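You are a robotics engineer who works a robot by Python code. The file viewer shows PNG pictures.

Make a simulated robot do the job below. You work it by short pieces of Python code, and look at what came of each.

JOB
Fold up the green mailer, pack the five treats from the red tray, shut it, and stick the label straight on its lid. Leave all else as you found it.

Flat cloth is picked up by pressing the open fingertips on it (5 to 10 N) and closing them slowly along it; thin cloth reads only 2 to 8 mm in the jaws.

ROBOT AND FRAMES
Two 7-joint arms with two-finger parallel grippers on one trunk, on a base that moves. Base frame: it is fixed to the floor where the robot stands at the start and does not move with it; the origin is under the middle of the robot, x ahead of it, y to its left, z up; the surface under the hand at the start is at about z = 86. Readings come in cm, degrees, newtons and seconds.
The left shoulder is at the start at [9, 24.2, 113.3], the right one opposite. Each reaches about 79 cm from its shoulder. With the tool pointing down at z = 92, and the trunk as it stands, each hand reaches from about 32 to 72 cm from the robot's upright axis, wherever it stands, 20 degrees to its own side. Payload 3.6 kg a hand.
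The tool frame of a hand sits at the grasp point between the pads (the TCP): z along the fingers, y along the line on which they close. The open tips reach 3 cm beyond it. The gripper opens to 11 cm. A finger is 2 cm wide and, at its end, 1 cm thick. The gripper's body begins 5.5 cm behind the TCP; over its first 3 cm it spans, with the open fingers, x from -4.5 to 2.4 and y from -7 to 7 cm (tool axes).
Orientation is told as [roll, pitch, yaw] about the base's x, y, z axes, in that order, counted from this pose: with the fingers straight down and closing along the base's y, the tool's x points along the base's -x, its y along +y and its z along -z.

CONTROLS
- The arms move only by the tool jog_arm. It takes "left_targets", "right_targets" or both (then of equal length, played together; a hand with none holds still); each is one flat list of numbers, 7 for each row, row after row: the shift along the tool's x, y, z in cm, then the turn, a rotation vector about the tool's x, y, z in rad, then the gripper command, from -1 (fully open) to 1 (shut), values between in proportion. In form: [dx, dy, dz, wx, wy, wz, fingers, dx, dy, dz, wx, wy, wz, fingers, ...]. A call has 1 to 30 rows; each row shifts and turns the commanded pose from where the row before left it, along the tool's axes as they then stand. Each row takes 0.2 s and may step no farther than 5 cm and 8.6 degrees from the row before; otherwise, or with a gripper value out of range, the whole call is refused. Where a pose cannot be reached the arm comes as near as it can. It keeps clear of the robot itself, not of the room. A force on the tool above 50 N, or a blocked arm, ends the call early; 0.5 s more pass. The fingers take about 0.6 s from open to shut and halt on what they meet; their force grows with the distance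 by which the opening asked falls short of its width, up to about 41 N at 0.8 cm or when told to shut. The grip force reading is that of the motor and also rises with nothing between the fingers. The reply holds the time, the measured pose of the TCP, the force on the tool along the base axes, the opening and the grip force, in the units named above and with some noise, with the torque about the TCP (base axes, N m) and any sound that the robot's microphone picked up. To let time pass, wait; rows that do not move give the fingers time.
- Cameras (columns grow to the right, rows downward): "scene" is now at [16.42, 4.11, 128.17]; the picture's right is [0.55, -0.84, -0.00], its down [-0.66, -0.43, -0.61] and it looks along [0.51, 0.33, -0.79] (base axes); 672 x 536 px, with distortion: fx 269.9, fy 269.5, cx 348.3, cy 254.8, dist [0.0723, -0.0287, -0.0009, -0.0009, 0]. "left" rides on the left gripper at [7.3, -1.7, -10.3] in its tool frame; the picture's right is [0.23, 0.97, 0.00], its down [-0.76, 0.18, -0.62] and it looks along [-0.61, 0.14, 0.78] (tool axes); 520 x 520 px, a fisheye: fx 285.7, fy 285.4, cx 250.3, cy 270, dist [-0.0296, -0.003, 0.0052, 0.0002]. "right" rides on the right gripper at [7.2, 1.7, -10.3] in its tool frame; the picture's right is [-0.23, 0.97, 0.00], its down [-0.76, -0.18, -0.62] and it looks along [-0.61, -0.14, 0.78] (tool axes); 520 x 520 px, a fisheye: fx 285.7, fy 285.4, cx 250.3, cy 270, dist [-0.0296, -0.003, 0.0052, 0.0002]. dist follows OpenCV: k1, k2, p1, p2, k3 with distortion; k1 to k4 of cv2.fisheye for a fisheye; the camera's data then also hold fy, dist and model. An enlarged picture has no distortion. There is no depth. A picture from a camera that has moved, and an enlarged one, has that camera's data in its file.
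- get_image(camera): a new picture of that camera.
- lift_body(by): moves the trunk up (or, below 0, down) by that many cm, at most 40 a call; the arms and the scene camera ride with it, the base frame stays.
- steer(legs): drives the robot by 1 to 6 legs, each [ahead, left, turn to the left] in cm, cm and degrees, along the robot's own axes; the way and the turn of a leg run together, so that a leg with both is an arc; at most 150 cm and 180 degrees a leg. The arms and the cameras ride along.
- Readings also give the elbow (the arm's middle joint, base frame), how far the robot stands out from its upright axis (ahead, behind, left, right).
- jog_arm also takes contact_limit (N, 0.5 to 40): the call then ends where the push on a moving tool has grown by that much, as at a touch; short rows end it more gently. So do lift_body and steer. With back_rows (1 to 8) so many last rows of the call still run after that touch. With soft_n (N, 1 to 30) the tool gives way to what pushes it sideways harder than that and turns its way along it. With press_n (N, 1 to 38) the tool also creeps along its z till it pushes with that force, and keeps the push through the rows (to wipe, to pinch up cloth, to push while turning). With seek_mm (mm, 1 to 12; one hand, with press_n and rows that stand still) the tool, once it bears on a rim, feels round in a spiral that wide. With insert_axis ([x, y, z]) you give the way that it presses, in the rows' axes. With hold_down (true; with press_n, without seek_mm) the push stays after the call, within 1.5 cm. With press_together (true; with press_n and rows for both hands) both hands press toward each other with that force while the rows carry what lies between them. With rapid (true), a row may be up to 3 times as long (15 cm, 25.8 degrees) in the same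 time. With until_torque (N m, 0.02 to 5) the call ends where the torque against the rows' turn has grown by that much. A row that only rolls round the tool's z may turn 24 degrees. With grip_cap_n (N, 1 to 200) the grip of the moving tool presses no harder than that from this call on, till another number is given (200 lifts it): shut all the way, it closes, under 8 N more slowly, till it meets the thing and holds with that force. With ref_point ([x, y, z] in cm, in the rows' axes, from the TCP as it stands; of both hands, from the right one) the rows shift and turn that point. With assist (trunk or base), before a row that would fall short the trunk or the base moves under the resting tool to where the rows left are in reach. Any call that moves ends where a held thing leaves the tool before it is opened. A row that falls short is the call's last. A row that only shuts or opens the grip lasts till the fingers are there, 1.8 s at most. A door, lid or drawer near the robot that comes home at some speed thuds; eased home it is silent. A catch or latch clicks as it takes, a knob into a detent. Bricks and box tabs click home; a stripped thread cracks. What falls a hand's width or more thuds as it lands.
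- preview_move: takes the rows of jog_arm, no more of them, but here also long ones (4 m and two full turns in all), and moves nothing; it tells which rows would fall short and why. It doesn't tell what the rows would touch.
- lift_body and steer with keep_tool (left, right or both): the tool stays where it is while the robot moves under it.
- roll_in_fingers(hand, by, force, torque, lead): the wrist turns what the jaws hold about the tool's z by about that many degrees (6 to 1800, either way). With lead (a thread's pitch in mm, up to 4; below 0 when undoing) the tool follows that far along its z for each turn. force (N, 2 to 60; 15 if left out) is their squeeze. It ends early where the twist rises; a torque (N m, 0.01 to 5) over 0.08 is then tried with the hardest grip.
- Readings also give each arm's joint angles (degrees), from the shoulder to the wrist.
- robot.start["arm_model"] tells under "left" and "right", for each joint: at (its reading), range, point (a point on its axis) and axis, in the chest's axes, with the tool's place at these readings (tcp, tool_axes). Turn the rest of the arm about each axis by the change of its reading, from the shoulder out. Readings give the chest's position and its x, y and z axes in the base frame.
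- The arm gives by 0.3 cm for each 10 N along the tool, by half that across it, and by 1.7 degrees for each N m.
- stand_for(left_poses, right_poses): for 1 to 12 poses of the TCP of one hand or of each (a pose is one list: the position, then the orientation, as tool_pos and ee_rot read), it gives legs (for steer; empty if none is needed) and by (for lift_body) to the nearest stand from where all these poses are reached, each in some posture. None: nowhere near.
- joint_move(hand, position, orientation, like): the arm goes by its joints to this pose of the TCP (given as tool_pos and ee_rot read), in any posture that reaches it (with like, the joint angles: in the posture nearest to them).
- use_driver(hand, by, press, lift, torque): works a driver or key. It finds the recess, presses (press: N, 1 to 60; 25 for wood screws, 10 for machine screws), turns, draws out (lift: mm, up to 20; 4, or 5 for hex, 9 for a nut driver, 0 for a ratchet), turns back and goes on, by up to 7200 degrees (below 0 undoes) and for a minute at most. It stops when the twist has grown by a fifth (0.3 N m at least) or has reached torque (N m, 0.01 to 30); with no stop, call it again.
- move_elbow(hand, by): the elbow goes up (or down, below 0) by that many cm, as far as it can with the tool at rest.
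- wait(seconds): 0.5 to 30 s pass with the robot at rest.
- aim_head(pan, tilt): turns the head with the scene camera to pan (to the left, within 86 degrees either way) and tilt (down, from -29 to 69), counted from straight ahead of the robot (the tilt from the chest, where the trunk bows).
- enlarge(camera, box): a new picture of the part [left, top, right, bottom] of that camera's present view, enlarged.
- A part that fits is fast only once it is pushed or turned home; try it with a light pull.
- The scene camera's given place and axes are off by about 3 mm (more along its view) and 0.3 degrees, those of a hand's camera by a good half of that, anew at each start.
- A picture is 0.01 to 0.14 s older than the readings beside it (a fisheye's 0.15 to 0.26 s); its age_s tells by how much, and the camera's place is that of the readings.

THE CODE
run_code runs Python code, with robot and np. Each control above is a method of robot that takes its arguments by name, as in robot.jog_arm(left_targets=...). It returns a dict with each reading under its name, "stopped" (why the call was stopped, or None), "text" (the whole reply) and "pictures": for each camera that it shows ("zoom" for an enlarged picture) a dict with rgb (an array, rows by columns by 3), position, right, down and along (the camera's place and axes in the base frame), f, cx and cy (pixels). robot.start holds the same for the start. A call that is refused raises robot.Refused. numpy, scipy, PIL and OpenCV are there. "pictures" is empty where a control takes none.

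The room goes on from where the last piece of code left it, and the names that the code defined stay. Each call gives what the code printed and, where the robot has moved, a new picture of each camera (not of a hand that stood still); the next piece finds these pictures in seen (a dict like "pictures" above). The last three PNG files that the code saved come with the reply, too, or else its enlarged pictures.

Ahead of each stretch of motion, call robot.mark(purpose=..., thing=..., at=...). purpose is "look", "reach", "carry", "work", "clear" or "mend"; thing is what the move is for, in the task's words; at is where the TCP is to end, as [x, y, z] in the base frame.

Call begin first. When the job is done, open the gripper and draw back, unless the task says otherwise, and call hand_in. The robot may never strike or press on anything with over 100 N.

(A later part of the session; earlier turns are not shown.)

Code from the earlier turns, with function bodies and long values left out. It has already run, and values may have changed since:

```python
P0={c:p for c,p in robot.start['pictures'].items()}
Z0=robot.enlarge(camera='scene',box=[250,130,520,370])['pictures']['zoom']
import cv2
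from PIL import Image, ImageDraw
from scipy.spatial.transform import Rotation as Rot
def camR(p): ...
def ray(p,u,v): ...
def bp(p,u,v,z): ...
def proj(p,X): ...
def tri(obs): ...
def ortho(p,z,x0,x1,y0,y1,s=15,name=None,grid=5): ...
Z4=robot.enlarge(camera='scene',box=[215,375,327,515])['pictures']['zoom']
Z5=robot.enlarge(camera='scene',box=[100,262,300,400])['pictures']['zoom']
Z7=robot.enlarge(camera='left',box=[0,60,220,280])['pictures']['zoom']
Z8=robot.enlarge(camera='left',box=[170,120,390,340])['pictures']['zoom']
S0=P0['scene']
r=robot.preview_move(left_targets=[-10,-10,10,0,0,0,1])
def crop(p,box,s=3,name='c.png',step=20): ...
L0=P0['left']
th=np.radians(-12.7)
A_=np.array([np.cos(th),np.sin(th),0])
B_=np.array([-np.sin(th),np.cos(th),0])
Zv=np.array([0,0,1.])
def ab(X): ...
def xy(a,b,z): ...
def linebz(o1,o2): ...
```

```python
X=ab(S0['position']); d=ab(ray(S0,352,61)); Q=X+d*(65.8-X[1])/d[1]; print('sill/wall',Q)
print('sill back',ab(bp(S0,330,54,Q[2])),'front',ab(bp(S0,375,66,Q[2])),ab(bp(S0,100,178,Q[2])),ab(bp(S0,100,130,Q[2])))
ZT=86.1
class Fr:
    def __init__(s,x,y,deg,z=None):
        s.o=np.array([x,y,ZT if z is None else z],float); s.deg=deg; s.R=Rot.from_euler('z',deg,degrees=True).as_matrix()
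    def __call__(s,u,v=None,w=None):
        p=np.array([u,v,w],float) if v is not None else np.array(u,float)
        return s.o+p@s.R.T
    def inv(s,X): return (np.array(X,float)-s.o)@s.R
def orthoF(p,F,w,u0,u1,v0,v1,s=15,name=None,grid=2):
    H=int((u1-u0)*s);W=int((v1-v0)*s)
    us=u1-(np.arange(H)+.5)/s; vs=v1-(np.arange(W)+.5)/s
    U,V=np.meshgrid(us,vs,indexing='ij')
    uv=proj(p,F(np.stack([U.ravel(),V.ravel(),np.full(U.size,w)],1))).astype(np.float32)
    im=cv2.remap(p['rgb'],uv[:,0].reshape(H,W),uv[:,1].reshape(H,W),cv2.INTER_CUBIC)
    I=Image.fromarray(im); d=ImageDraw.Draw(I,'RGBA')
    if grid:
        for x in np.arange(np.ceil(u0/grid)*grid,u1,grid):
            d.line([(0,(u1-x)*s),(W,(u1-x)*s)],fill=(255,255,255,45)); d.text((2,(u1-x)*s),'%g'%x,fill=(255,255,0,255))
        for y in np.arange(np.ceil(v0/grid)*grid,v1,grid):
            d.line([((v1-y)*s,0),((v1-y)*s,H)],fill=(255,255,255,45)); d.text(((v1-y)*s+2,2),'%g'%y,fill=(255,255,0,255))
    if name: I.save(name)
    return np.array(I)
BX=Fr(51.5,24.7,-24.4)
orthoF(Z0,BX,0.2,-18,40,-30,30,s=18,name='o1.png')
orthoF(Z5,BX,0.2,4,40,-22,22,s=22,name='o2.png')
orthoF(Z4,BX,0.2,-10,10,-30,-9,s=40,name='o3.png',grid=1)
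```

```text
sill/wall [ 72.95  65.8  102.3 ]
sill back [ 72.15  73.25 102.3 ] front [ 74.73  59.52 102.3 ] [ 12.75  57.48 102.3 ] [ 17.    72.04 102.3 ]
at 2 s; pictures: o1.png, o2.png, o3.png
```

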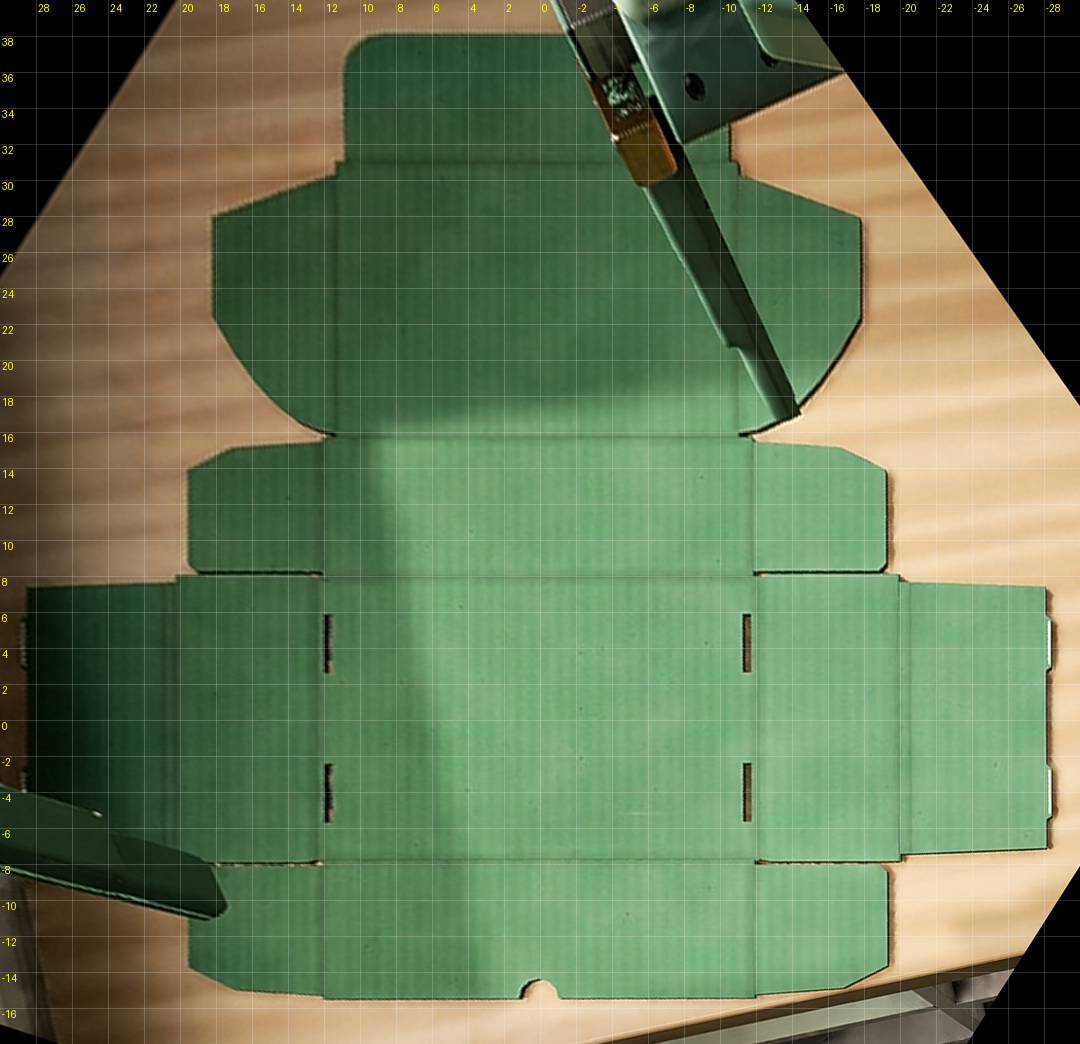

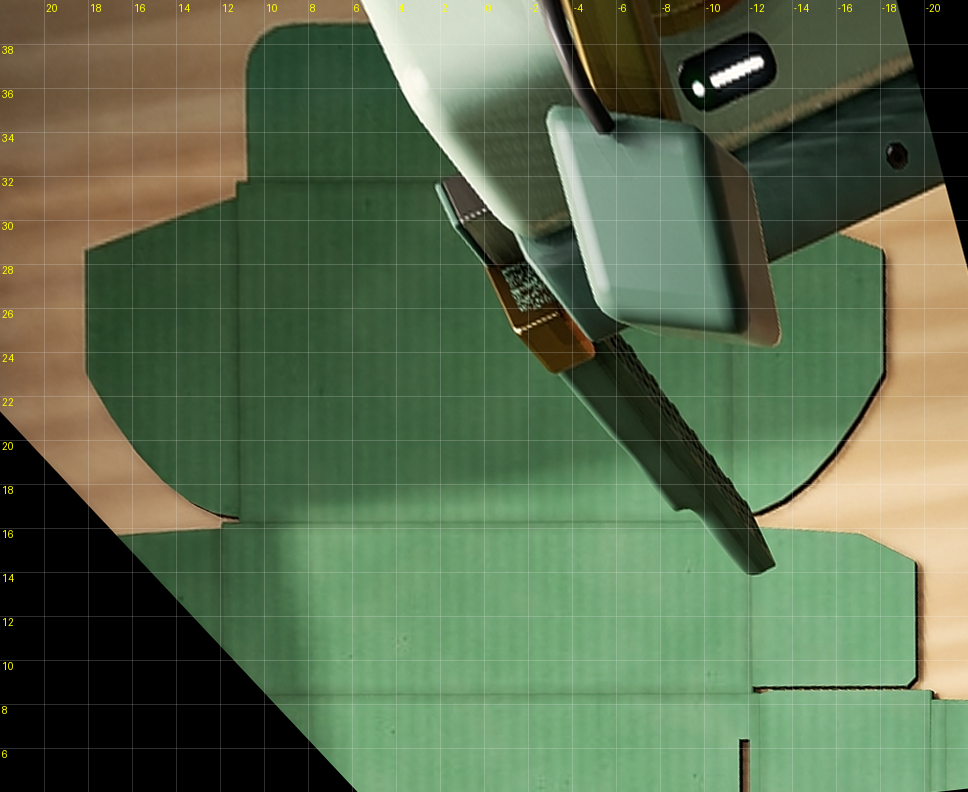

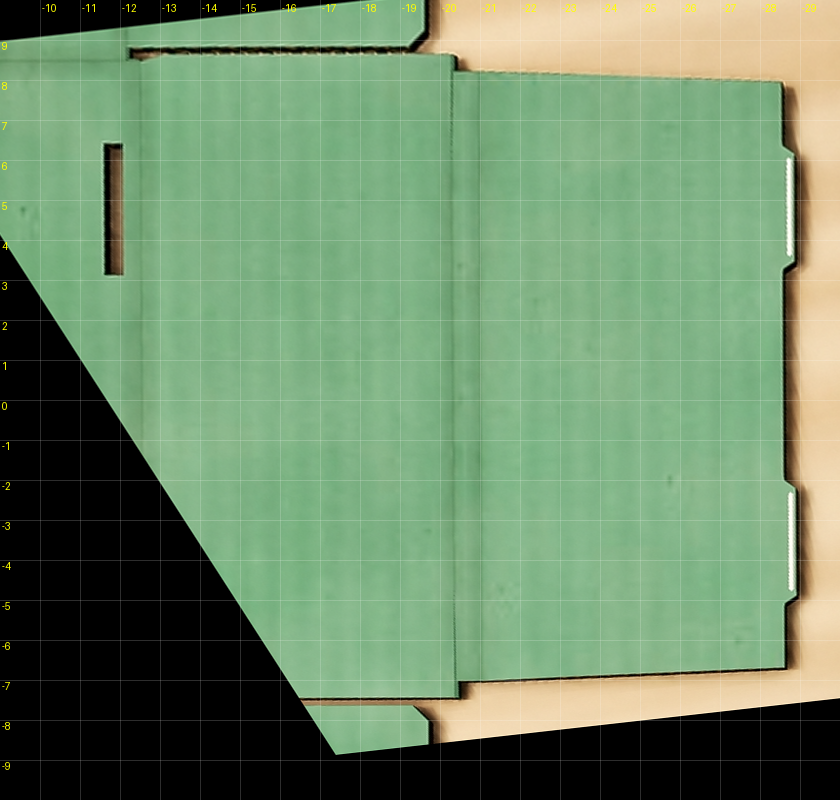

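```python
Zd=robot.enlarge(camera='left',box=[90,0,350,150])['pictures']['zoom']
ortho(L0,10,-40,60,-45,75,s=7,name='o1.png',grid=10)
ortho(L0,0,-40,60,-45,75,s=7,name='o2.png',grid=10)
Image.fromarray(Zd['rgb']).save('o3.png')
```

```text
at 2 s; pictures: o1.png, o2.png, o3.png
```

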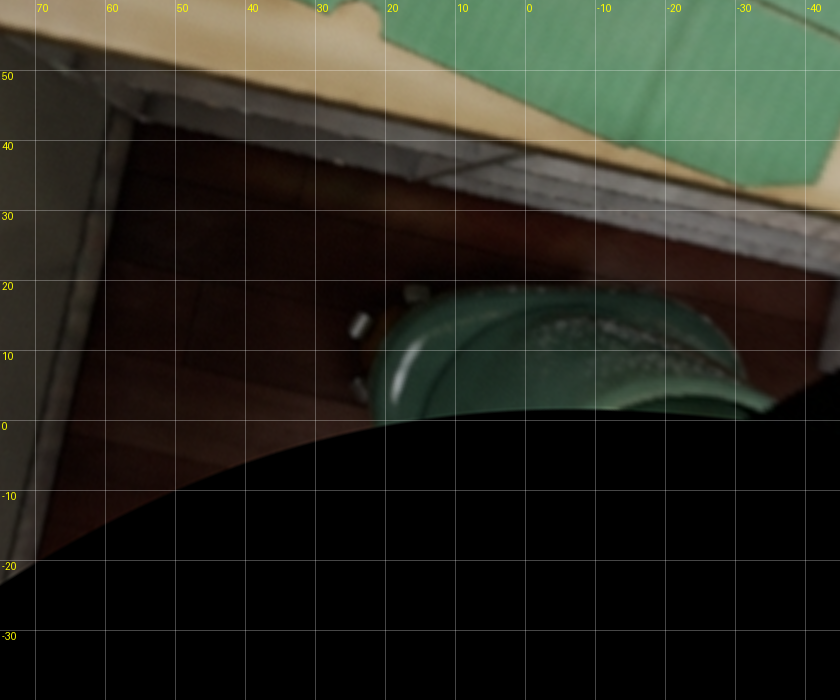

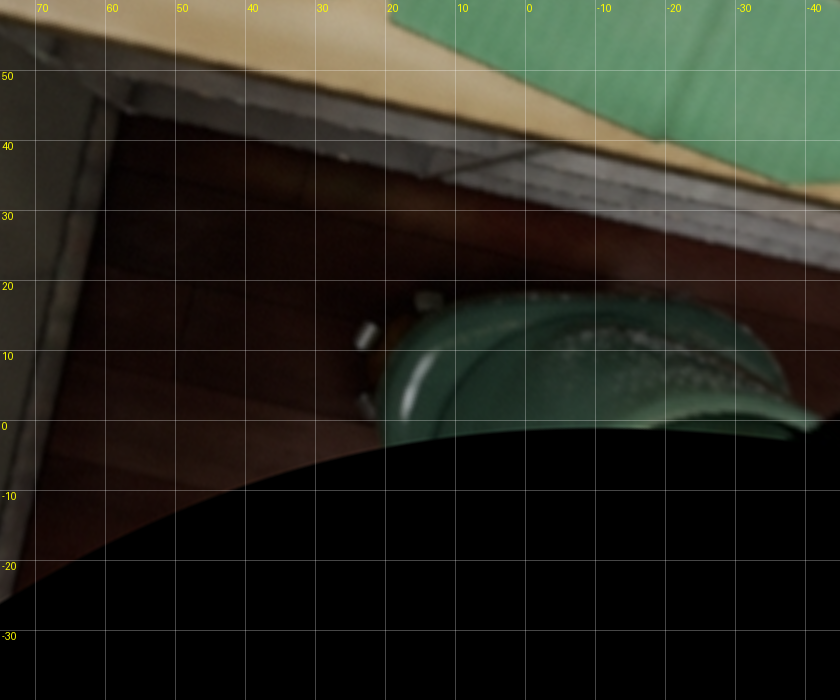

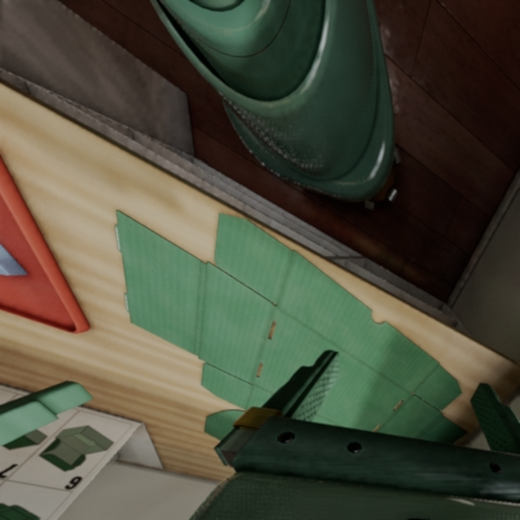

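```python
from scipy.spatial.transform import Slerp
from scipy.optimize import least_squares
AM=robot.start['arm_model']
R0=np.diag([-1.,1,-1])
def rpy2R(r): return Rot.from_euler('xyz',r,degrees=True).as_matrix()@R0
def R2rpy(R): return Rot.from_matrix(R@R0.T).as_euler('xyz',degrees=True)
def rv(ax,deg): ax=np.array(ax,float); return Rot.from_rotvec(ax/np.linalg.norm(ax)*np.radians(deg)).as_matrix()
ST=dict(robot.start)
def upd(r):
    for k,v in r.items():
        if k not in('pictures',): ST[k]=v
    return r
def chest(): return np.array(ST['chest position'],float),np.array(ST['chest axes'],float).T
def fk(h,q,ch=None):
    m=AM[h]; cp,cR=ch or chest(); R=np.eye(3); t=np.zeros(3); pts=[];axs=[]
    for i in range(7):
        p=np.array(m['point'][i]); a=np.array(m['axis'][i]); pts.append(cp+cR@(R@p+t)); axs.append(cR@R@a)
        Ri=rv(a,q[i]-m['at'][i]); t=R@(p-Ri@p)+t; R=R@Ri
    return cp+cR@(R@np.array(m['tcp'])+t), cR@R@np.array(m['tool_axes']).T, np.array(pts), np.array(axs)
def ik(h,p,R,q0,ch=None,it=60):
    q=np.array(q0,float); rg=np.array(AM[h]['range'])
    for k in range(it):
        P,Rc,pts,axs=fk(h,q,ch)
        e=np.r_[p-P,20*Rot.from_matrix(R@Rc.T).as_rotvec()]
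        if np.linalg.norm(e)<0.02: break
        J=np.vstack([np.cross(axs,P-pts).T,20*axs.T])
        n=np.linalg.norm(e); e=e*min(1,4/n)
        dq=J.T@np.linalg.solve(J@J.T+1.0*np.eye(6),e)
        lim=((q<=rg[:,0]+1)&(dq<0))|((q>=rg[:,1]-1)&(dq>0))
        if lim.any():
            J[:,lim]=0; dq=J.T@np.linalg.solve(J@J.T+1.0*np.eye(6),e)
        q=np.clip(q+np.degrees(dq),rg[:,0]+1,rg[:,1]-1)
    P,Rc,pts,axs=fk(h,q,ch)
    return q,np.linalg.norm(np.r_[p-P,20*Rot.from_matrix(R@Rc.T).as_rotvec()]),pts
for h in('left','right'):
    P,R,pts,axs=fk(h,ST[h+'_joint angles']); print(h,P,R2rpy(R),'\n',pts)
def chest_at(x,y,hd,dz=0):
    Rz=rv([0,0,1],hd); cp=np.array([6.9,0.1,113.58+dz]); cR=np.array(robot.start['chest axes']).T
    return np.array([x,y,0])+Rz@cp, Rz@cR
def simpath(h,poses,q0,ch,pr=True):
    q=np.array(q0,float); P,R,_,_=fk(h,q,ch); out=[]
    for p1,R1 in poses:
        n=int(max(2,np.linalg.norm(p1-P)/3,np.degrees(Rot.from_matrix(R1@R.T).magnitude())/8))
        sl=Slerp([0,1],Rot.from_matrix([R,R1])); em=0
        for s in np.linspace(0,1,n+1)[1:]:
            q,e,pts=ik(h,P+(p1-P)*s,sl(s).as_matrix(),q,ch); em=max(em,e)
        P,R=p1,R1; out.append(q)
        if pr: print(h,'err %.1f max %.1f'%(e,em),np.round(q),'elbow',np.round(ab(pts[3])),'wrist',np.round(ab(pts[5])))
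    return out
def Rbox(F,yaw=0,tu=0,tv=0):
    # hand down in frame F, turned by yaw, then tilted about F's u axis by tu and v axis by tv
    return F.R@rv([0,1,0],tv)@rv([1,0,0],tu)@rv([0,0,1],yaw)@R0
F=Fr(*xy(41,31,0)[:2],-12.7)
for st in [(0,0,0),(0,0,20),(2,8,10),(2,8,20)]:
    ch=chest_at(*st); print(st)
    simpath('left',[(F(0,5,3),Rbox(F)),(F(0,24,3),Rbox(F)),(F(0,12,14),Rbox(F)),(F(12,19,3),Rbox(F)),(F(25,17,3),Rbox(F))],robot.start['left_joint angles'],ch)
    simpath('right',[(F(0,-5,3),Rbox(F)),(F(0,-28,3),Rbox(F)),(F(12,-19,3),Rbox(F)),(F(0,5,10),Rbox(F)),(F(35,0,3),Rbox(F))],robot.start['right_joint angles'],ch)
```

```text
left [ 37.01  35.53 105.44] [-0.07  0.01  0.11] 
 [[  9.01  17.37 113.22]
 [  9.01  24.17 113.22]
 [ 10.87  33.34 112.93]
 [ 17.81  54.25 113.48]
 [ 25.32  49.62 117.44]
 [ 37.01  35.56 124.44]
 [ 37.01  35.56 118.93]]
right [ 46.97  -1.46 103.04] [-0.    0.03  0.01] 
 [[  9.   -17.37 113.21]
 [  9.   -24.17 113.22]
 [ 17.71 -26.53 115.73]
 [ 38.78 -29.22 121.61]
 [ 43.28 -20.69 122.28]
 [ 46.98  -1.46 122.04]
 [ 46.98  -1.46 116.54]]
(0, 0, 0)
left err 0.0 max 0.0 [  66.   49.  -54.  109.  119. -132.   86.] elbow [ 17.  51. 102.] wrist [ 41.  36. 108.]
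left err 0.0 max 0.0 [  60.   57.  -37.   85.  114. -129.   49.] elbow [ 13.  54. 103.] wrist [ 41.  55. 108.]
left err 0.0 max 0.0 [  84.   57.  -56.  103.  142. -144.   86.] elbow [ 16.  54. 109.] wrist [ 41.  43. 119.]
left err 0.0 max 0.0 [  74.   31.  -36.   56.   97. -133.   44.] elbow [ 25.  45. 102.] wrist [ 53.  50. 108.]
left err 10.3 max 10.8 [  78.   17.  -20.   49.   59. -125.   31.] elbow [ 29.  40. 104.] wrist [ 57.  46. 112.]
right err 0.0 max 0.0 [ 100.  -19.  -99.   60. -117.   99. -119.] elbow [ 39.  -3. 112.] wrist [ 41.  26. 108.]
right err 0.0 max 0.0 [ 102.   25. -101.  116. -123.   96. -105.] elbow [ 45. -25. 113.] wrist [ 41.   3. 108.]
right err 0.0 max 0.0 [ 102.    6. -101.   73. -115.   95. -130.] elbow [ 45. -15. 113.] wrist [ 53.  12. 108.]
right err 12.2 max 12.2 [ 110.  -22. -103.   44.  -99.   90. -109.] elbow [ 38.  -2. 117.] wrist [ 47.  26. 115.]
right err 15.9 max 15.9 [  95.  -22.  -89.   11. -116.   66. -151.] elbow [ 38.  -1. 110.] wrist [ 60.  17. 107.]
(0, 0, 20)
left err 0.0 max 0.0 [  70.   13.  -53.   85.  114. -147.   81.] elbow [15. 44. 99.] wrist [ 41.  36. 108.]
left err 0.0 max 0.0 [  73.   15.  -32.   56.   91. -139.   38.] elbow [ 14.  46. 101.] wrist [ 41.  55. 108.]
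left err 0.0 max 0.0 [  87.   19.  -55.   78.  136. -156.   84.] elbow [ 15.  48. 108.] wrist [ 41.  43. 119.]
left err 9.6 max 9.6 [101. -12. -29.   3.  54. -92.   3.] elbow [ 24.  35. 116.] wrist [ 51.  46. 115.]
left err 30.2 max 30.2 [106. -17. -43.  18.  54. -71.  -1.] elbow [ 25.  32. 118.] wrist [ 53.  35. 124.]
right err 0.0 max 0.0 [ 100.   12.  -98.   90. -122.   99.  -99.] elbow [ 49.  -2. 112.] wrist [ 41.  26. 108.]
right err 0.0 max 0.0 [ 102.   53. -103.  136. -128.   98.  -94.] elbow [ 51. -24. 113.] wrist [ 41.   3. 108.]
right err 0.0 max 0.0 [ 103.   40. -101.  100. -119.   95. -115.] elbow [ 52. -16. 113.] wrist [ 53.  12. 108.]
right err 0.0 max 0.0 [ 107.   -8.  -97.   57. -114.  105. -116.] elbow [ 42.   7. 116.] wrist [ 41.  36. 115.]
right err 16.3 max 22.0 [ 115.    3. -139.   44.  -50.   70. -149.] elbow [ 46.   1. 119.] wrist [ 62.  24. 111.]
(2, 8, 10)
left err 0.0 max 0.0 [  71.   23.  -61.  102.  120. -141.   99.] elbow [ 19.  53. 100.] wrist [ 41.  36. 108.]
left err 0.0 max 0.0 [  65.   35.  -42.   88.  115. -144.   68.] elbow [14. 58. 99.] wrist [ 41.  55. 108.]
left err 0.0 max 0.0 [  90.   33.  -63.   99.  141. -145.   98.] elbow [ 19.  58. 109.] wrist [ 41.  43. 119.]
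left err 0.0 max 0.0 [  76.    8.  -35.   52.   88. -136.   50.] elbow [ 25.  48. 102.] wrist [ 53.  50. 108.]
left err 8.4 max 12.0 [ 99. -10. -34.   3.  54. -93.  17.] elbow [ 30.  39. 114.] wrist [ 58.  47. 112.]
right err 0.0 max 0.0 [ 100.   12.  -98.   98. -122.   98. -101.] elbow [ 48.  -2. 112.] wrist [ 41.  26. 108.]
right err 0.0 max 0.0 [ 104.   56. -105.  137. -128.   96. -105.] elbow [ 45. -25. 113.] wrist [ 41.   3. 108.]
right err 0.0 max 0.0 [ 104.   38. -102.  102. -119.   94. -122.] elbow [ 48. -16. 114.] wrist [ 53.  12. 108.]
right err 0.0 max 0.0 [ 108.   -7.  -96.   71. -114.  104. -113.] elbow [ 43.   7. 117.] wrist [ 41.  36. 115.]
right err 24.2 max 24.2 [  92.  -21. -146.    3.  -62.  114. -171.] elbow [ 38.  12. 106.] wrist [ 60.  31. 103.]
(2, 8, 20)
left err 0.0 max 0.0 [  71.    7.  -60.   89.  116. -146.   93.] elbow [17. 50. 99.] wrist [ 41.  36. 108.]
left err 0.0 max 0.0 [  69.   16.  -40.   74.  106. -148.   62.] elbow [14. 54. 99.] wrist [ 41.  55. 108.]
left err 0.0 max 0.0 [  89.   16.  -62.   86.  138. -150.   94.] elbow [ 17.  55. 108.] wrist [ 41.  43. 119.]
left err 0.7 max 0.7 [  94.  -15.  -33.    5.   64. -105.   19.] elbow [ 25.  41. 112.] wrist [ 52.  50. 108.]
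left err 21.8 max 21.8 [100. -14. -45.  26.  57. -87.  16.] elbow [ 25.  41. 115.] wrist [ 53.  43. 121.]
right err 0.0 max 0.0 [ 100.   26.  -98.  110. -124.   99.  -94.] elbow [ 51.  -1. 112.] wrist [ 41.  26. 108.]
right err 0.9 max 0.9 [ 106.   71. -109.  143. -128.   97. -104.] elbow [ 47. -24. 113.] wrist [ 42.   4. 108.]
right err 0.0 max 0.0 [ 106.   54. -106.  113. -120.   93. -117.] elbow [ 51. -16. 114.] wrist [ 53.  12. 108.]
right err 0.0 max 0.0 [ 109.    9.  -96.   86. -114.  103. -103.] elbow [ 48.   8. 117.] wrist [ 41.  36. 115.]
right err 9.4 max 21.0 [ 107.    3. -141.   24.  -58.   87. -162.] elbow [ 47.  10. 114.] wrist [ 68.  29. 109.]
at 2 s; pictures: none, as the robot has not moved
```

```python
def family(h,p,R,q0,ch,step=6,n=30):
    q,e,pts=ik(h,p,R,q0,ch,it=200); out=[(q,e,pts)]
    rg=np.array(AM[h]['range'])
    for sg in(1,-1):
        qq=q.copy(); prev=None; lst=[]
        for k in range(n):
            P,Rc,pts,axs=fk(h,qq,ch); J=np.vstack([np.cross(axs,P-pts).T,20*axs.T]); nv=np.linalg.svd(J)[2][-1]
            if prev is None: nv=nv*sg*np.sign(nv[2])
            elif nv@prev<0: nv=-nv
            prev=nv; qn=qq+step*nv
            if (qn<rg[:,0]+1).any() or (qn>rg[:,1]-1).any(): break
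            qq,e,pts=ik(h,p,R,qn,ch); lst.append((qq,e,pts))
        out=out+lst if sg==1 else lst[::-1]+out
    return out
F=Fr(*xy(38,31.8,0)[:2],-12.7)
ch=chest_at(0.2,-0.1,0)
for nm,p,R in [('hold lean',F(0,6,0)-3*Rbox(F,tv=-20)[:,2],Rbox(F,tv=-20)),('hold',F(0,6,3),Rbox(F))]:
    print(nm,p,R[:,2])
    for q,e,pts in family('left',p,R,robot.start['left_joint angles'],ch)[::4]: print('%.1f'%e,np.round(q),np.round(ab(pts[3])),np.round(ab(pts[4])),np.round(ab(pts[5])))
q0=robot.start['right_joint angles']
print('flap');simpath('right',[(F(23.5,-12.5,10),Rbox(F,tu=6)),(F(23.5,-12.5,3),Rbox(F,tu=6)),(F(23.5,-5,8),Rbox(F))],q0,ch)
for yaw in (90,-90):
    print('front',yaw);simpath('right',[(F(-5,-9,14),Rbox(F,yaw=yaw,tv=-6)),(F(-10.5,-9,3),Rbox(F,yaw=yaw,tv=-6)),(F(0,-9,9),Rbox(F,yaw=yaw))],q0,ch)
```

```text
hold lean [44.38 28.75 88.92] [ 0.33 -0.08 -0.94]
0.0 [ 134.   64. -143.  131.   83.  -61.   75.] [ 11.  55. 120.] [ 19.  51. 115.] [ 30.  38. 107.]
0.0 [ 121.   69. -127.  131.   85.  -70.   74.] [ 10.  56. 116.] [ 18.  52. 113.] [ 30.  38. 107.]
0.0 [ 106.   72. -109.  131.   87.  -76.   74.] [  9.  56. 113.] [ 17.  52. 111.] [ 30.  38. 107.]
0.0 [ 91.  73. -92. 131.  88. -82.  73.] [  9.  56. 111.] [ 17.  52. 109.] [ 30.  38. 107.]
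0.0 [ 75.  72. -75. 131.  89. -88.  73.] [  8.  56. 108.] [ 17.  52. 108.] [ 30.  38. 107.]
0.0 [ 60.  70. -57. 131.  90. -94.  73.] [  8.  56. 106.] [ 16.  51. 106.] [ 30.  38. 107.]
0.0 [  46.   65.  -41.  131.   92. -103.   73.] [  7.  55. 102.] [ 16.  51. 103.] [ 30.  38. 107.]
0.0 [  35.   57.  -26.  131.   94. -116.   74.] [ 7. 53. 98.] [ 16.  49. 100.] [ 30.  38. 107.]
0.0 [  29.   46.  -14.  131.   97. -131.   76.] [ 8. 49. 93.] [16. 47. 96.] [ 30.  38. 107.]
0.0 [  26.   35.   -6.  131.  103. -149.   80.] [ 9. 45. 89.] [17. 43. 94.] [ 30.  38. 107.]
hold [45.38 28.52 89.1 ] [ 0.  0. -1.]
0.0 [ 134.   49. -143.  116.  118.  -68.   60.] [ 17.  52. 123.] [ 25.  49. 118.] [ 38.  38. 108.]
0.0 [ 123.   56. -127.  116.  116.  -80.   65.] [ 16.  54. 119.] [ 25.  50. 115.] [ 38.  38. 108.]
0.0 [ 111.   60. -111.  116.  115.  -91.   69.] [ 15.  54. 115.] [ 24.  51. 113.] [ 38.  38. 108.]
0.0 [  97.   61.  -94.  116.  116. -100.   73.] [ 15.  55. 112.] [ 24.  51. 110.] [ 38.  38. 108.]
0.0 [  83.   61.  -78.  116.  116. -110.   77.] [ 14.  55. 108.] [ 23.  51. 108.] [ 38.  38. 108.]
0.0 [  70.   58.  -61.  116.  118. -121.   81.] [ 14.  54. 105.] [ 23.  50. 105.] [ 38.  38. 108.]
0.0 [  59.   54.  -47.  116.  121. -134.   87.] [ 14.  52. 101.] [ 23.  49. 103.] [ 38.  38. 108.]
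0.0 [  51.   48.  -35.  116.  127. -149.   95.] [14. 51. 98.] [ 23.  48. 100.] [ 38.  38. 108.]
flap
right err 3.9 max 3.9 [ 104.  -22. -120.    3.  -86.  104. -171.] elbow [ 38.  -2. 113.] wrist [ 63.  14. 115.]
right err 5.4 max 5.4 [  95.  -22. -146.    3.  -61.   98. -171.] elbow [ 38.  -3. 108.] wrist [ 63.  13. 106.]
right err 5.6 max 13.8 [ 101.  -22.  -90.   21. -120.   94. -152.] elbow [ 38.  -1. 113.] wrist [ 57.  21. 113.]
front 90
right err 7.5 max 7.5 [ 142.  -14. -115.   90.  -76.   67. -171.] elbow [ 34.  -7. 132.] wrist [ 34.  20. 120.]
right err 0.0 max 4.4 [ 112.  -22. -106.   91. -111.   87. -171.] elbow [ 38.  -2. 117.] wrist [ 26.  23. 108.]
right err 11.7 max 11.7 [ 124.   -5. -110.   87. -101.   75. -171.] elbow [ 41. -10. 124.] wrist [ 41.  18. 116.]
front -90
right err 0.0 max 0.0 [ 107.  -15.  -85.   86. -130.  119.  -17.] elbow [ 40.  -5. 117.] wrist [ 31.  23. 119.]
right err 0.0 max 0.0 [  94.  -19.  -94.   91. -139.  112.   -3.] elbow [ 39.  -3. 109.] wrist [ 26.  23. 108.]
right err 0.0 max 0.0 [ 101.  -12.  -88.   78. -128.  113.  -25.] elbow [ 41.  -6. 113.] wrist [ 38.  23. 114.]
at 2 s; pictures: none, as the robot has not moved
```

```python
F=Fr(*xy(38.5,32,0)[:2],-12.7)
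def tipp(F,u,v,w,R,off=(0,0,3)): return (F(u,v,w)-R@np.array(off,float),R)
for st in [(0,0,15),(0,0,22),(0,3,20)]:
    ch=chest_at(*st); print('=====',st)
    ql=robot.start['left_joint angles']; q0=robot.start['right_joint angles']
    simpath('left',[(np.array([37.1,35.5,105.5]),R0),tipp(BX,0,6,0,Rbox(BX,tv=-20)),tipp(F,0,6,0,Rbox(F,tv=-20)),tipp(F,0,6,10,Rbox(F,tv=0)),tipp(F,8,18,4,Rbox(F)),tipp(F,-8,18,4,Rbox(F))],ql,ch)
    print('flap');simpath('right',[(F(20,-12.5,10),Rbox(F,tu=6)),(F(23.5,-12.5,3),Rbox(F,tu=6)),(F(23.5,-5,8),Rbox(F)),(F(23.5,-11.2,7),Rbox(F)),(F(0,-11.2,17),Rbox(F,tv=-40))],q0,ch)
    print('front');simpath('right',[(F(-5,-9,14),Rbox(F,yaw=-90,tv=-6)),(F(-10.5,-9,3),Rbox(F,yaw=-90,tv=-6)),(F(0,-9,9),Rbox(F,yaw=-90))],q0,ch)
    print('side');simpath('right',[(F(0,-23,3),Rbox(F,tu=6)),(F(0,-7,17),Rbox(F)),(F(0,-11,5),Rbox(F))],q0,ch)
print(Rbox(F,tu=6)[:,2]@F.R)
```

```text
===== (0, 0, 15)
left err 0.0 max 0.0 [  96.   51.  -62.  113.  159. -150.  110.] elbow [  5.  56. 113.] wrist [ 28.  43. 125.]
left err 0.0 max 0.0 [  49.   -3.   -5.   92.   73. -148.   33.] elbow [16. 34. 91.] wrist [ 39.  43. 107.]
left err 0.0 max 0.0 [  39.    9.  -16.  115.   97. -163.   74.] elbow [10. 37. 87.] wrist [ 31.  38. 107.]
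left err 0.0 max 0.0 [  83.   29.  -56.   97.  145. -158.  102.] elbow [ 15.  50. 106.] wrist [ 38.  38. 118.]
left err 0.0 max 0.0 [  75.    7.  -18.   56.   90. -158.   53.] elbow [ 21.  42. 102.] wrist [ 46.  50. 112.]
left err 0.0 max 0.0 [  63.   45.  -38.  103.  135. -157.   81.] elbow [  4.  53. 100.] wrist [ 31.  50. 112.]
flap
right err 0.0 max 0.0 [ 107.   19.  -96.   69. -113.   99. -133.] elbow [ 49. -10. 116.] wrist [ 59.  18. 115.]
right err 0.0 max 0.0 [  99.   16.  -97.   57. -113.   92. -139.] elbow [ 49.  -8. 112.] wrist [ 62.  18. 108.]
right err 1.9 max 1.9 [ 110.   -8. -129.   28.  -76.   94. -152.] elbow [ 43.   3. 116.] wrist [ 60.  26. 114.]
right err 0.0 max 0.0 [ 115.    3. -130.   47.  -77.   87. -145.] elbow [ 46.  -2. 119.] wrist [ 62.  21. 112.]
right err 0.0 max 0.0 [ 156.  -13. -124.  111.  -98.   77.  -69.] elbow [ 31.  -0. 137.] wrist [ 26.  21. 118.]
front
right err 0.0 max 0.0 [ 106.    3.  -84.  101. -132.  123.   -7.] elbow [ 46.  -2. 116.] wrist [ 32.  23. 119.]
right err 0.0 max 0.0 [  92.   -2.  -92.  105. -142.  116.    6.] elbow [ 44.   1. 108.] wrist [ 26.  23. 108.]
right err 0.0 max 0.0 [  99.    9.  -86.   95. -131.  116.  -14.] elbow [ 48.  -4. 112.] wrist [ 39.  23. 114.]
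side
right err 0.0 max 0.0 [  98.   37.  -97.  128. -130.   95.  -88.] elbow [ 50. -19. 111.] wrist [ 39.   7. 108.]
right err 0.0 max 0.0 [ 115.    5.  -91.   88. -112.  111. -106.] elbow [ 46.  -3. 121.] wrist [ 39.  25. 122.]
right err 0.0 max 0.0 [ 102.   12.  -97.  100. -121.  101.  -95.] elbow [ 48.  -6. 113.] wrist [ 39.  21. 110.]
===== (0, 0, 22)
left err 0.0 max 0.0 [  97.   39.  -63.  106.  157. -152.  108.] elbow [  5.  54. 112.] wrist [ 28.  43. 125.]
left err 0.0 max 0.0 [  54.   -6.  -14.   82.   68. -137.   27.] elbow [15. 35. 93.] wrist [ 39.  43. 107.]
left err 0.0 max 0.0 [  41.   -6.  -15.  107.   82. -163.   60.] elbow [10. 31. 88.] wrist [ 31.  38. 107.]
left err 0.0 max 0.0 [  85.   17.  -57.   88.  141. -159.   97.] elbow [ 14.  47. 106.] wrist [ 38.  38. 118.]
left err 0.0 max 0.0 [  83.   -3.  -21.   38.   71. -137.   33.] elbow [ 20.  40. 106.] wrist [ 46.  50. 112.]
left err 0.0 max 0.0 [  68.   34.  -43.   95.  132. -159.   79.] elbow [  4.  51. 100.] wrist [ 31.  50. 112.]
flap
right err 0.0 max 0.0 [ 107.   32.  -96.   81. -114.   99. -128.] elbow [ 52. -11. 116.] wrist [ 59.  18. 115.]
right err 0.0 max 0.0 [  99.   30.  -97.   70. -114.   91. -132.] elbow [ 52.  -9. 112.] wrist [ 62.  18. 108.]
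right err 0.0 max 0.0 [ 105.    7. -101.   38. -112.  104. -147.] elbow [ 47.   2. 115.] wrist [ 62.  27. 113.]
right err 0.0 max 0.0 [ 105.   23. -101.   62. -114.  101. -138.] elbow [ 51.  -6. 115.] wrist [ 62.  21. 112.]
right err 0.0 max 0.0 [ 129.    7. -105.  117. -138.  123.  -82.] elbow [ 44.   0. 127.] wrist [ 26.  21. 118.]
front
right err 0.0 max 0.0 [ 105.   12.  -83.  109. -132.  125.   -2.] elbow [ 49.  -0. 116.] wrist [ 32.  23. 119.]
right err 0.0 max 0.0 [  92.    6.  -92.  112. -143.  118.   11.] elbow [ 47.   3. 108.] wrist [ 26.  23. 108.]
right err 0.0 max 0.0 [  98.   19.  -85.  104. -131.  117.  -10.] elbow [ 50.  -3. 112.] wrist [ 39.  23. 114.]
side
right err 0.0 max 0.0 [  97.   46.  -98.  135. -131.   95.  -85.] elbow [ 52. -18. 111.] wrist [ 39.   7. 108.]
right err 0.0 max 0.0 [ 115.   15.  -90.   96. -113.  112. -100.] elbow [ 49.  -2. 121.] wrist [ 39.  25. 122.]
right err 0.0 max 0.0 [ 102.   22.  -96.  108. -123.  101.  -90.] elbow [ 51.  -5. 113.] wrist [ 39.  21. 110.]
===== (0, 3, 20)
left err 0.0 max 0.0 [  98.   39.  -64.  110.  157. -150.  113.] elbow [  6.  57. 113.] wrist [ 28.  43. 125.]
left err 0.0 max 0.0 [  52.   -9.  -12.   86.   66. -141.   31.] elbow [15. 35. 92.] wrist [ 39.  43. 107.]
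left err 0.1 max 0.1 [  36.  -22.   -6.  110.   62. -163.   45.] elbow [12. 26. 88.] wrist [ 31.  38. 107.]
left err 9.8 max 9.8 [  50.  -22.   -9.   98.   56. -163.   48.] elbow [17. 29. 92.] wrist [ 37.  37. 112.]
left err 0.0 max 7.9 [  77.  -14.    7.   48.   48. -149.   33.] elbow [ 22.  38. 103.] wrist [ 46.  50. 112.]
left err 6.1 max 6.1 [  50.  -22.   17.  101.   36. -163.   14.] elbow [17. 30. 92.] wrist [ 30.  49. 109.]
flap
right err 0.0 max 0.0 [ 107.   34.  -96.   82. -114.   99. -130.] elbow [ 51. -10. 116.] wrist [ 59.  18. 115.]
right err 0.0 max 0.0 [  99.   31.  -97.   71. -114.   91. -134.] elbow [ 51.  -9. 112.] wrist [ 62.  18. 108.]
right err 0.0 max 0.0 [ 105.   10. -101.   44. -112.  103. -147.] elbow [ 47.   2. 115.] wrist [ 62.  27. 113.]
right err 0.0 max 0.0 [ 106.   25. -101.   65. -114.  101. -139.] elbow [ 50.  -5. 115.] wrist [ 62.  21. 112.]
right err 0.0 max 0.0 [ 129.   10. -104.  122. -139.  123.  -82.] elbow [ 44.   0. 127.] wrist [ 26.  21. 118.]
front
right err 0.0 max 0.0 [ 105.   15.  -83.  113. -132.  125.   -2.] elbow [ 48.  -0. 116.] wrist [ 32.  23. 119.]
right err 0.0 max 0.0 [  92.    8.  -92.  117. -144.  118.   11.] elbow [ 47.   3. 108.] wrist [ 26.  23. 108.]
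right err 0.0 max 0.0 [  98.   21.  -85.  108. -131.  117.  -10.] elbow [ 50.  -4. 112.] wrist [ 39.  23. 114.]
side
right err 0.0 max 0.0 [  98.   50.  -98.  137. -131.   95.  -88.] elbow [ 50. -19. 111.] wrist [ 39.   7. 108.]
right err 0.0 max 0.0 [ 115.   18.  -90.  100. -113.  112. -101.] elbow [ 48.  -2. 121.] wrist [ 39.  25. 122.]
right err 0.0 max 0.0 [ 102.   25.  -97.  112. -123.  101.  -91.] elbow [ 50.  -5. 113.] wrist [ 39.  21. 110.]
[-0.    0.1  -0.99]
at 2 s; pictures: none, as the robot has not moved
```

```python
from scipy.interpolate import PchipInterpolator
def pose(h): return np.array(ST[h+'_tool_pos'],float), rpy2R(ST[h+'_ee_rot'])
def gcmd(op): return float(np.clip(1-2*op/11.0,-1,1))
OP={'left':11.0,'right':11.0}
def show(r,hs=('left','right')):
    print('t',r.get('clock'),'stopped:',r.get('stopped'))
    for h in hs:
        if h+'_tool_pos' in r: print(' ',h,r[h+'_tool_pos'],r[h+'_ee_rot'],'F',r[h+'_force'],'T',r[h+'_wrist_torque'],'op',r[h+'_opening'],'gf',r[h+'_grip_force'],'\n     q',r[h+'_joint angles'],'elb',np.round(ab(r[h+'_elbow'])))
    known=set(robot.start.keys())
    for k,v in r.items():
        if k not in known: print('  *',k,v)
def dense(h,wps,start=None):
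    p0,Rs=start or pose(h); W=[(p0,Rs,OP[h])]
    for w in wps: W.append((np.array(w[0],float),w[1] if len(w)>1 and w[1] is not None else W[-1][1], w[2] if len(w)>2 and w[2] is not None else W[-1][2]))
    return W
def sample(W,v=4.0,w=7.5,n=None,smooth=True,ease=True):
    d=[max(np.linalg.norm(W[i+1][0]-W[i][0])/v,np.degrees(Rot.from_matrix(W[i+1][1]@W[i][1].T).magnitude())/w,abs(W[i+1][2]-W[i][2])/4.0,1e-3) for i in range(len(W)-1)]
    T=np.r_[0,np.cumsum(d)]
    Pn=np.array([x[0] for x in W]); fp=PchipInterpolator(T,Pn) if smooth else (lambda t:np.array([np.interp(t,T,Pn[:,k]) for k in range(3)]))
    sl=Slerp(T,Rot.from_matrix([x[1] for x in W])); G=[x[2] for x in W]
    N=n or int(np.ceil(T[-1]+(2 if ease and T[-1]>2 else 0)))
    while True:
        s=np.ones(N)
        if ease and N>=4: s[0]=s[-1]=0.35; s[1]=s[-2]=min(s[1],0.75)
        ts=np.clip(np.cumsum(s)/s.sum()*T[-1],0,T[-1])
        out=[(np.array(fp(t)),sl(t).as_matrix(),float(np.interp(t,T,G))) for t in ts]
        pp=[W[0]]+out
        ok=all(np.linalg.norm(b[0]-a[0])<4.9 and np.degrees(Rot.from_matrix(b[1]@a[1].T).magnitude())<8.45 for a,b in zip(pp,pp[1:]))
        if ok or n: return out
        N+=1
def torows(p,R,seq):
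    rows=[]
    for p1,R1,op in seq:
        rows+=list(R.T@(p1-p))+list(Rot.from_matrix(R.T@R1).as_rotvec())+[gcmd(op)]; p,R=p1,R1
    return [float(x) for x in rows]
def plan(h,wps,start=None,hold=0,**k):
    W=dense(h,wps,start); seq=sample(W,**k); seq+= [seq[-1]]*hold
    return torows(W[0][0],W[0][1],seq),seq
def prev(h,wps,**k):
    rows,seq=plan(h,wps,**k); print(h,len(seq),'rows:',robot.preview_move(**{h+'_targets':rows[:210]})['text']); return seq
def go(h,wps,v=4.0,w=7.5,n=None,smooth=True,ease=True,start=None,hold=0,quiet=False,**kw):
    rows,seq=plan(h,wps,start=start,hold=hold,v=v,w=w,n=n,smooth=smooth,ease=ease)
    for i in range(0,len(rows),210):
        r=upd(robot.jog_arm(**{h+'_targets':rows[i:i+210]},**kw))
        if r['stopped']: break
    OP[h]=seq[-1][2]
    if not quiet: show(r,(h,)); print('   miss',np.round(pose(h)[0]-seq[-1][0],2),'%.1f deg'%np.degrees(Rot.from_matrix(pose(h)[1]@seq[-1][1].T).magnitude()))
    return r
def plan2(wl,wr,v=4.0,w=7.5,**k):
    Wl=dense('left',wl);Wr=dense('right',wr)
    n=max(len(sample(Wl,v,w,**k)),len(sample(Wr,v,w,**k)))
    sl=sample(Wl,v,w,n=n,**k); sr=sample(Wr,v,w,n=n,**k)
    return torows(*Wl[0][:2],sl),torows(*Wr[0][:2],sr),sl,sr
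def prev2(wl,wr,**k):
    a,b,sl,sr=plan2(wl,wr,**k); print(len(sl),'rows:',robot.preview_move(left_targets=a[:210],right_targets=b[:210])['text']); return sl,sr
def go2(wl,wr,v=4.0,w=7.5,**kw):
    a,b,sl,sr=plan2(wl,wr,v,w)
    for i in range(0,len(a),210):
        r=upd(robot.jog_arm(left_targets=a[i:i+210],right_targets=b[i:i+210],**kw))
        if r['stopped']: break
    OP['left']=sl[-1][2];OP['right']=sr[-1][2]; show(r)
    print('   miss',np.round(pose('left')[0]-sl[-1][0],2),np.round(pose('right')[0]-sr[-1][0],2)); return r
def mark(purpose,thing,at): robot.mark(purpose=purpose,thing=thing,at=[float(x) for x in at])
def zoom(cam,box): return robot.enlarge(camera=cam,box=[int(x) for x in box])['pictures']['zoom']
mark('reach','green mailer',ST['left_tool_pos'])
r=upd(robot.steer(legs=[[0,0,20]],keep_tool='left')); show(r); print(r['robot x, y, heading'],r['stands out'],r['chest position'])
r=upd(robot.aim_head(pan=5,tilt=55))
```

```text
t 5.2 stopped: None
  left [36.82, 35.64, 105.45] [0.1, 0.1, 0.4] F [0.6, 0.6, -0.4] T [-0.01, -0.01, -0.03] op 11.0 gf 0.0 
     q [97.7, 43.3, -64.2, 108.9, 156.1, -148.7, 107.1] elb [  5.  55. 113.]
  right [44.67, 14.82, 103.23] [0.0, 0.0, 20.3] F [0.5, 0.1, 0.3] T [-0.01, 0.0, 0.0] op 11.0 gf 0.1 
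     q [117.4, 14.5, -93.8, 94.1, -109.2, 108.4, -135.8] elb [ 48.  -4. 121.]
[-0.0, -0.19, 20.0] [53.0, 30.1, 51.0, 34.9] [6.66, 2.62, 113.72]
at 6 s; pictures: scene, right
```

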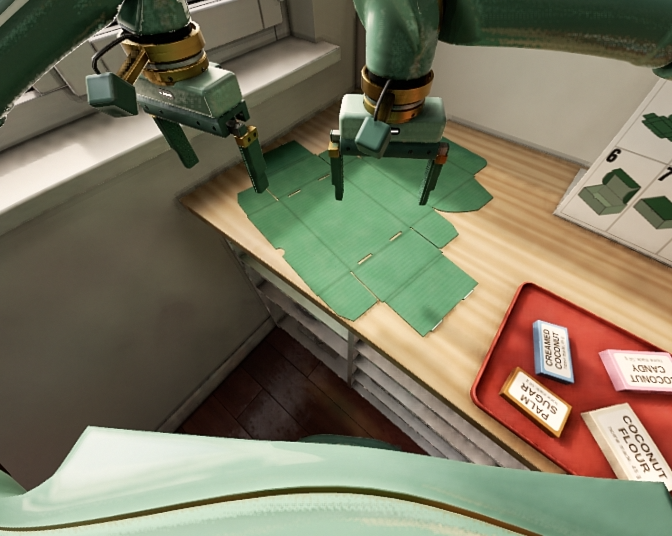

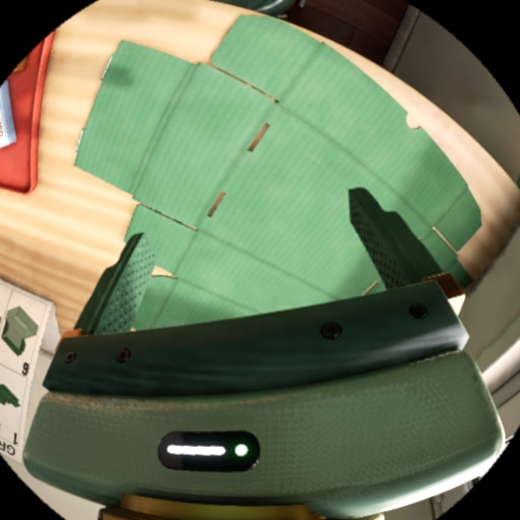

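```python
S2=zoom('scene',(220,120,520,350)); orthoF(S2,BX,0.2,-18,40,-30,30,s=14,name='o1.png')
F=Fr(*xy(38.5,32,0)[:2],-12.7)
Rl=Rbox(BX,tv=-20)
pl,_=tipp(BX,-1,6.3,1.8,Rl)
wl=[(pl+np.array([-3,1,7]),Rbox(BX,yaw=6,tv=-14),9),(pl,Rl,8)]
wr=[(F(22,-13,10),Rbox(F,tu=6),11)]
prev2(wl,wr)
mark('reach','green mailer',pl)
r=go2(wl,wr)
```

```text
8 rows: every row is in reach
t 9.7 stopped: None
  left [52.28, 31.32, 90.73] [0.0, -19.9, -24.3] F [0.8, 0.4, 0.0] T [-0.01, -0.01, 0.0] op 8.04 gf 0.0 
     q [65.7, 20.2, -43.0, 88.3, 91.5, -118.6, 40.2] elb [11. 46. 98.]
  right [63.07, 5.43, 96.09] [6.0, 0.1, -12.7] F [0.2, 0.4, -0.8] T [0.01, -0.02, -0.01] op 11.0 gf 0.1 
     q [107.3, 28.9, -96.9, 74.2, -112.4, 98.1, -132.4] elb [ 52. -10. 116.]
  * left joints allow a turn about the tool's z of [210.0, -130.0]
  * right joints allow a turn about the tool's z of [320.0, -40.0]
   miss [0.02 0.05 0.01] [-0.13  0.2  -0.01]
at 10 s; pictures: scene, right, left, o1.png
```

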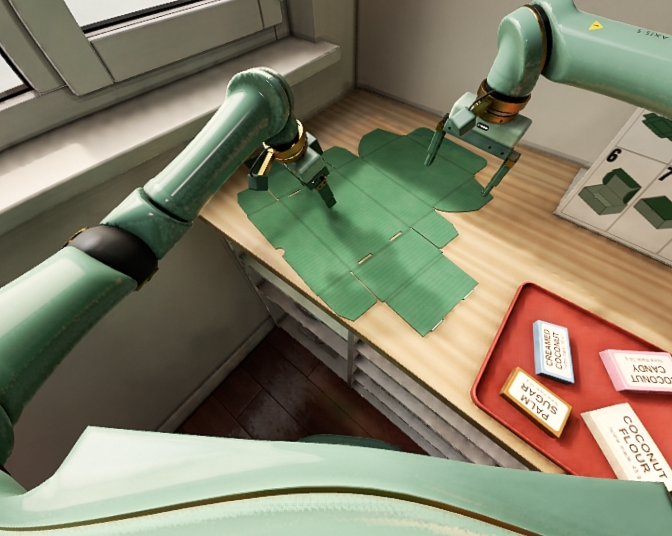

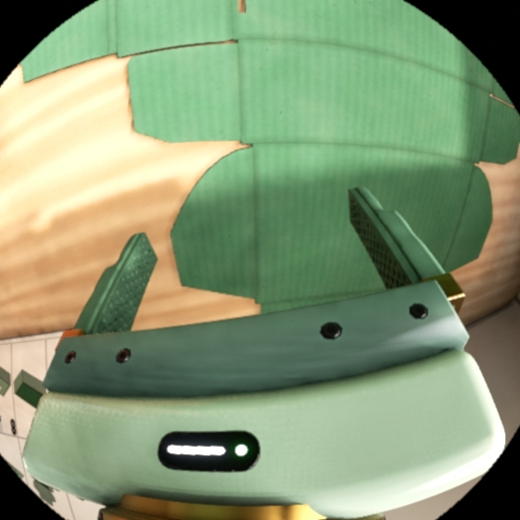

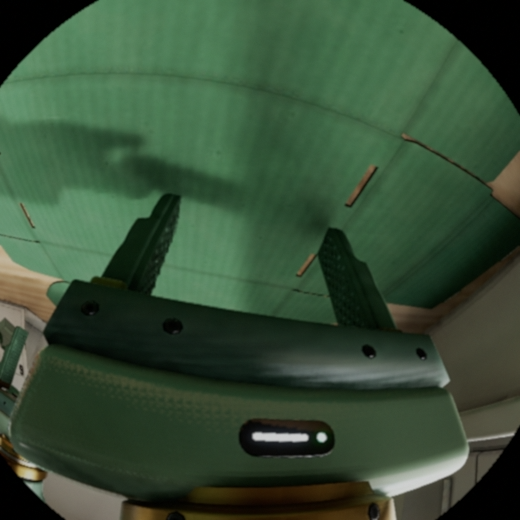

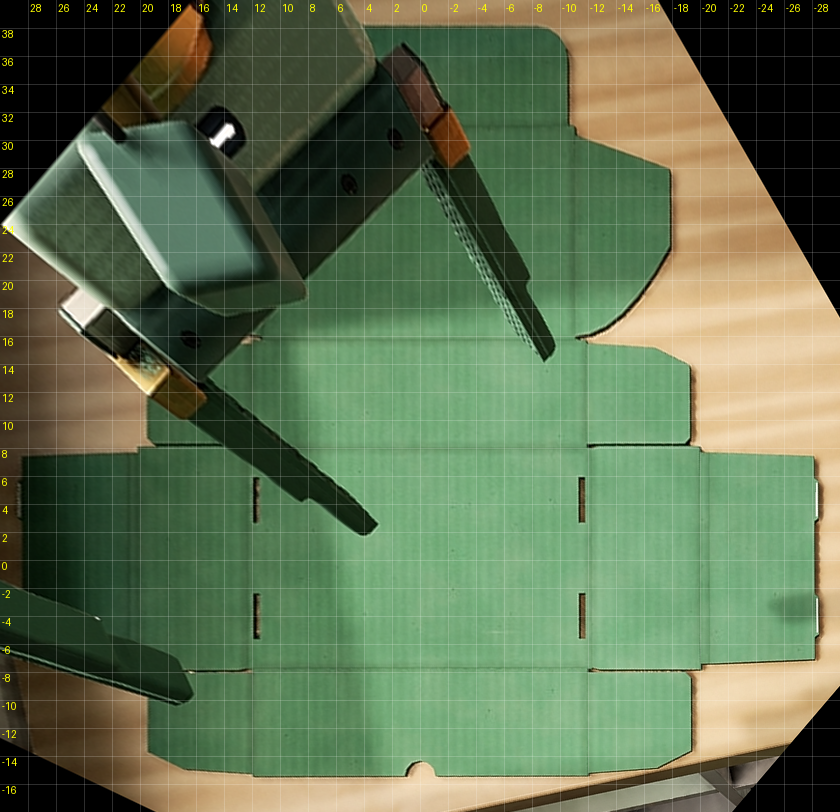

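```python
p,R=pose('left')
mark('reach','green mailer',p-[0,0,1.4])
r=go('left',[(p-[0,0,2.2],R)],n=5,ease=False,contact_limit=4)
p,R=pose('left')
low=min((p+R@np.array([sx,sy,3]))[2] for sx in(-1,1) for sy in(-4,4)); print('lowest tip z',low)
if r['stopped']:
    pf=F(BX.inv(p)); Rf=F.R@BX.R.T@R
    mark('work','green mailer',pf)
    r=go('left',[(pf,Rf)],v=1.5,w=3,press_n=10,hold_down=True,insert_axis=list(R.T@np.array([0,0,-1.])))
    print(r['text'][-400:])
```

```text
t 11.2 stopped: stopped in row 5 (left hand): the force on the tool changed by as much as was asked; the commanded pose now lies on the row's line, as far along as the tool got
  left [52.19, 31.24, 89.51] [0.0, -19.9, -24.3] F [-0.7, 0.0, -0.2] T [-0.01, -0.01, -0.01] op 8.04 gf 0.1 
     q [64.4, 20.0, -43.2, 87.9, 89.4, -116.8, 38.7] elb [11. 46. 97.]
  * left joints allow a turn about the tool's z of [210.0, -130.0]
  * stopped in row 5 (left hand) the force on the tool changed by as much as was asked; the commanded pose now lies on the row's line, as far along as the tool got
   miss [-0.09 -0.08  0.98] 0.0 deg
lowest tip z 86.3487560687557
t 13.2 stopped: None
  left [44.21, 29.41, 89.47] [0.0, -20.7, -12.5] F [4.9, 1.8, 11.5] T [-0.06, -0.13, 0.02] op 8.03 gf 0.0 
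     q [58.7, 30.0, -48.0, 112.2, 91.7, -121.5, 67.3] elb [ 6. 49. 96.]
  * left_still pressing with 10
  * left joints allow a turn about the tool's z of [240.0, -100.0]
   miss [ 0.27  0.11 -0.04] 0.8 deg
112.3, 98.2, -132.5]
right_elbow: [48.04, -21.58, 116.13]
left joints allow a turn about the tool's z of: [240.0, -100.0]
trunk travel left (down, up): [-25.0, 51.3]
robot x, y, heading: [-0.0, -0.19, 19.9]
stands out: [65.9, 30.1, 45.3, 43.7]
chest position: [6.7, 2.33, 113.79]
chest axes: [[0.9206, 0.3377, -0.1961], [-0.3444, 0.9388, 0.0002], [0.1842, 0.0673, 0.9806]]
head pan, tilt: [4.9, 54.9]
at 13 s; pictures: scene, left
```

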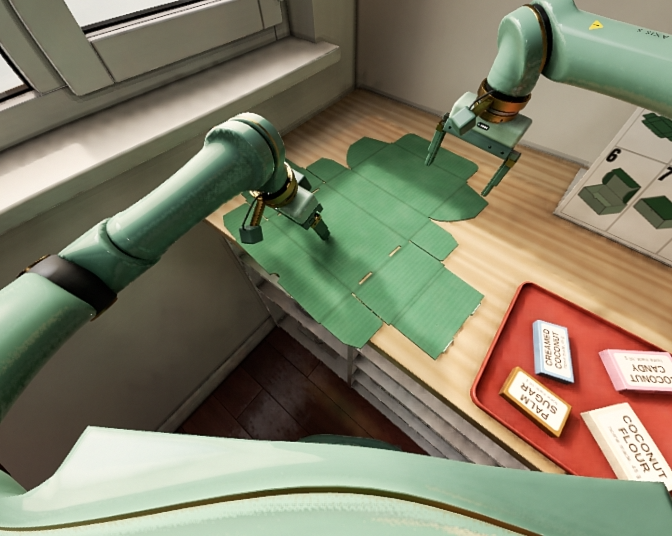

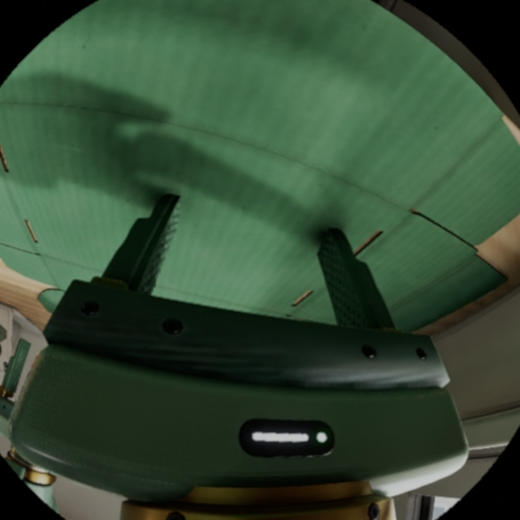

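```python
Zr=zoom('right',(90,20,400,330)); orthoF(Zr,F,0.2,2,34,-24,0,s=30,name='o1.png',grid=1)
Zs=zoom('scene',(210,120,510,380)); orthoF(Zs,F,0.2,-18,40,-30,30,s=14,name='o2.png')
Zl=zoom('left',(0,60,520,380)); orthoF(Zl,F,0.2,-16,12,-14,24,s=22,name='o3.png',grid=1)
```

```text
at 13 s; pictures: o1.png, o2.png, o3.png
```

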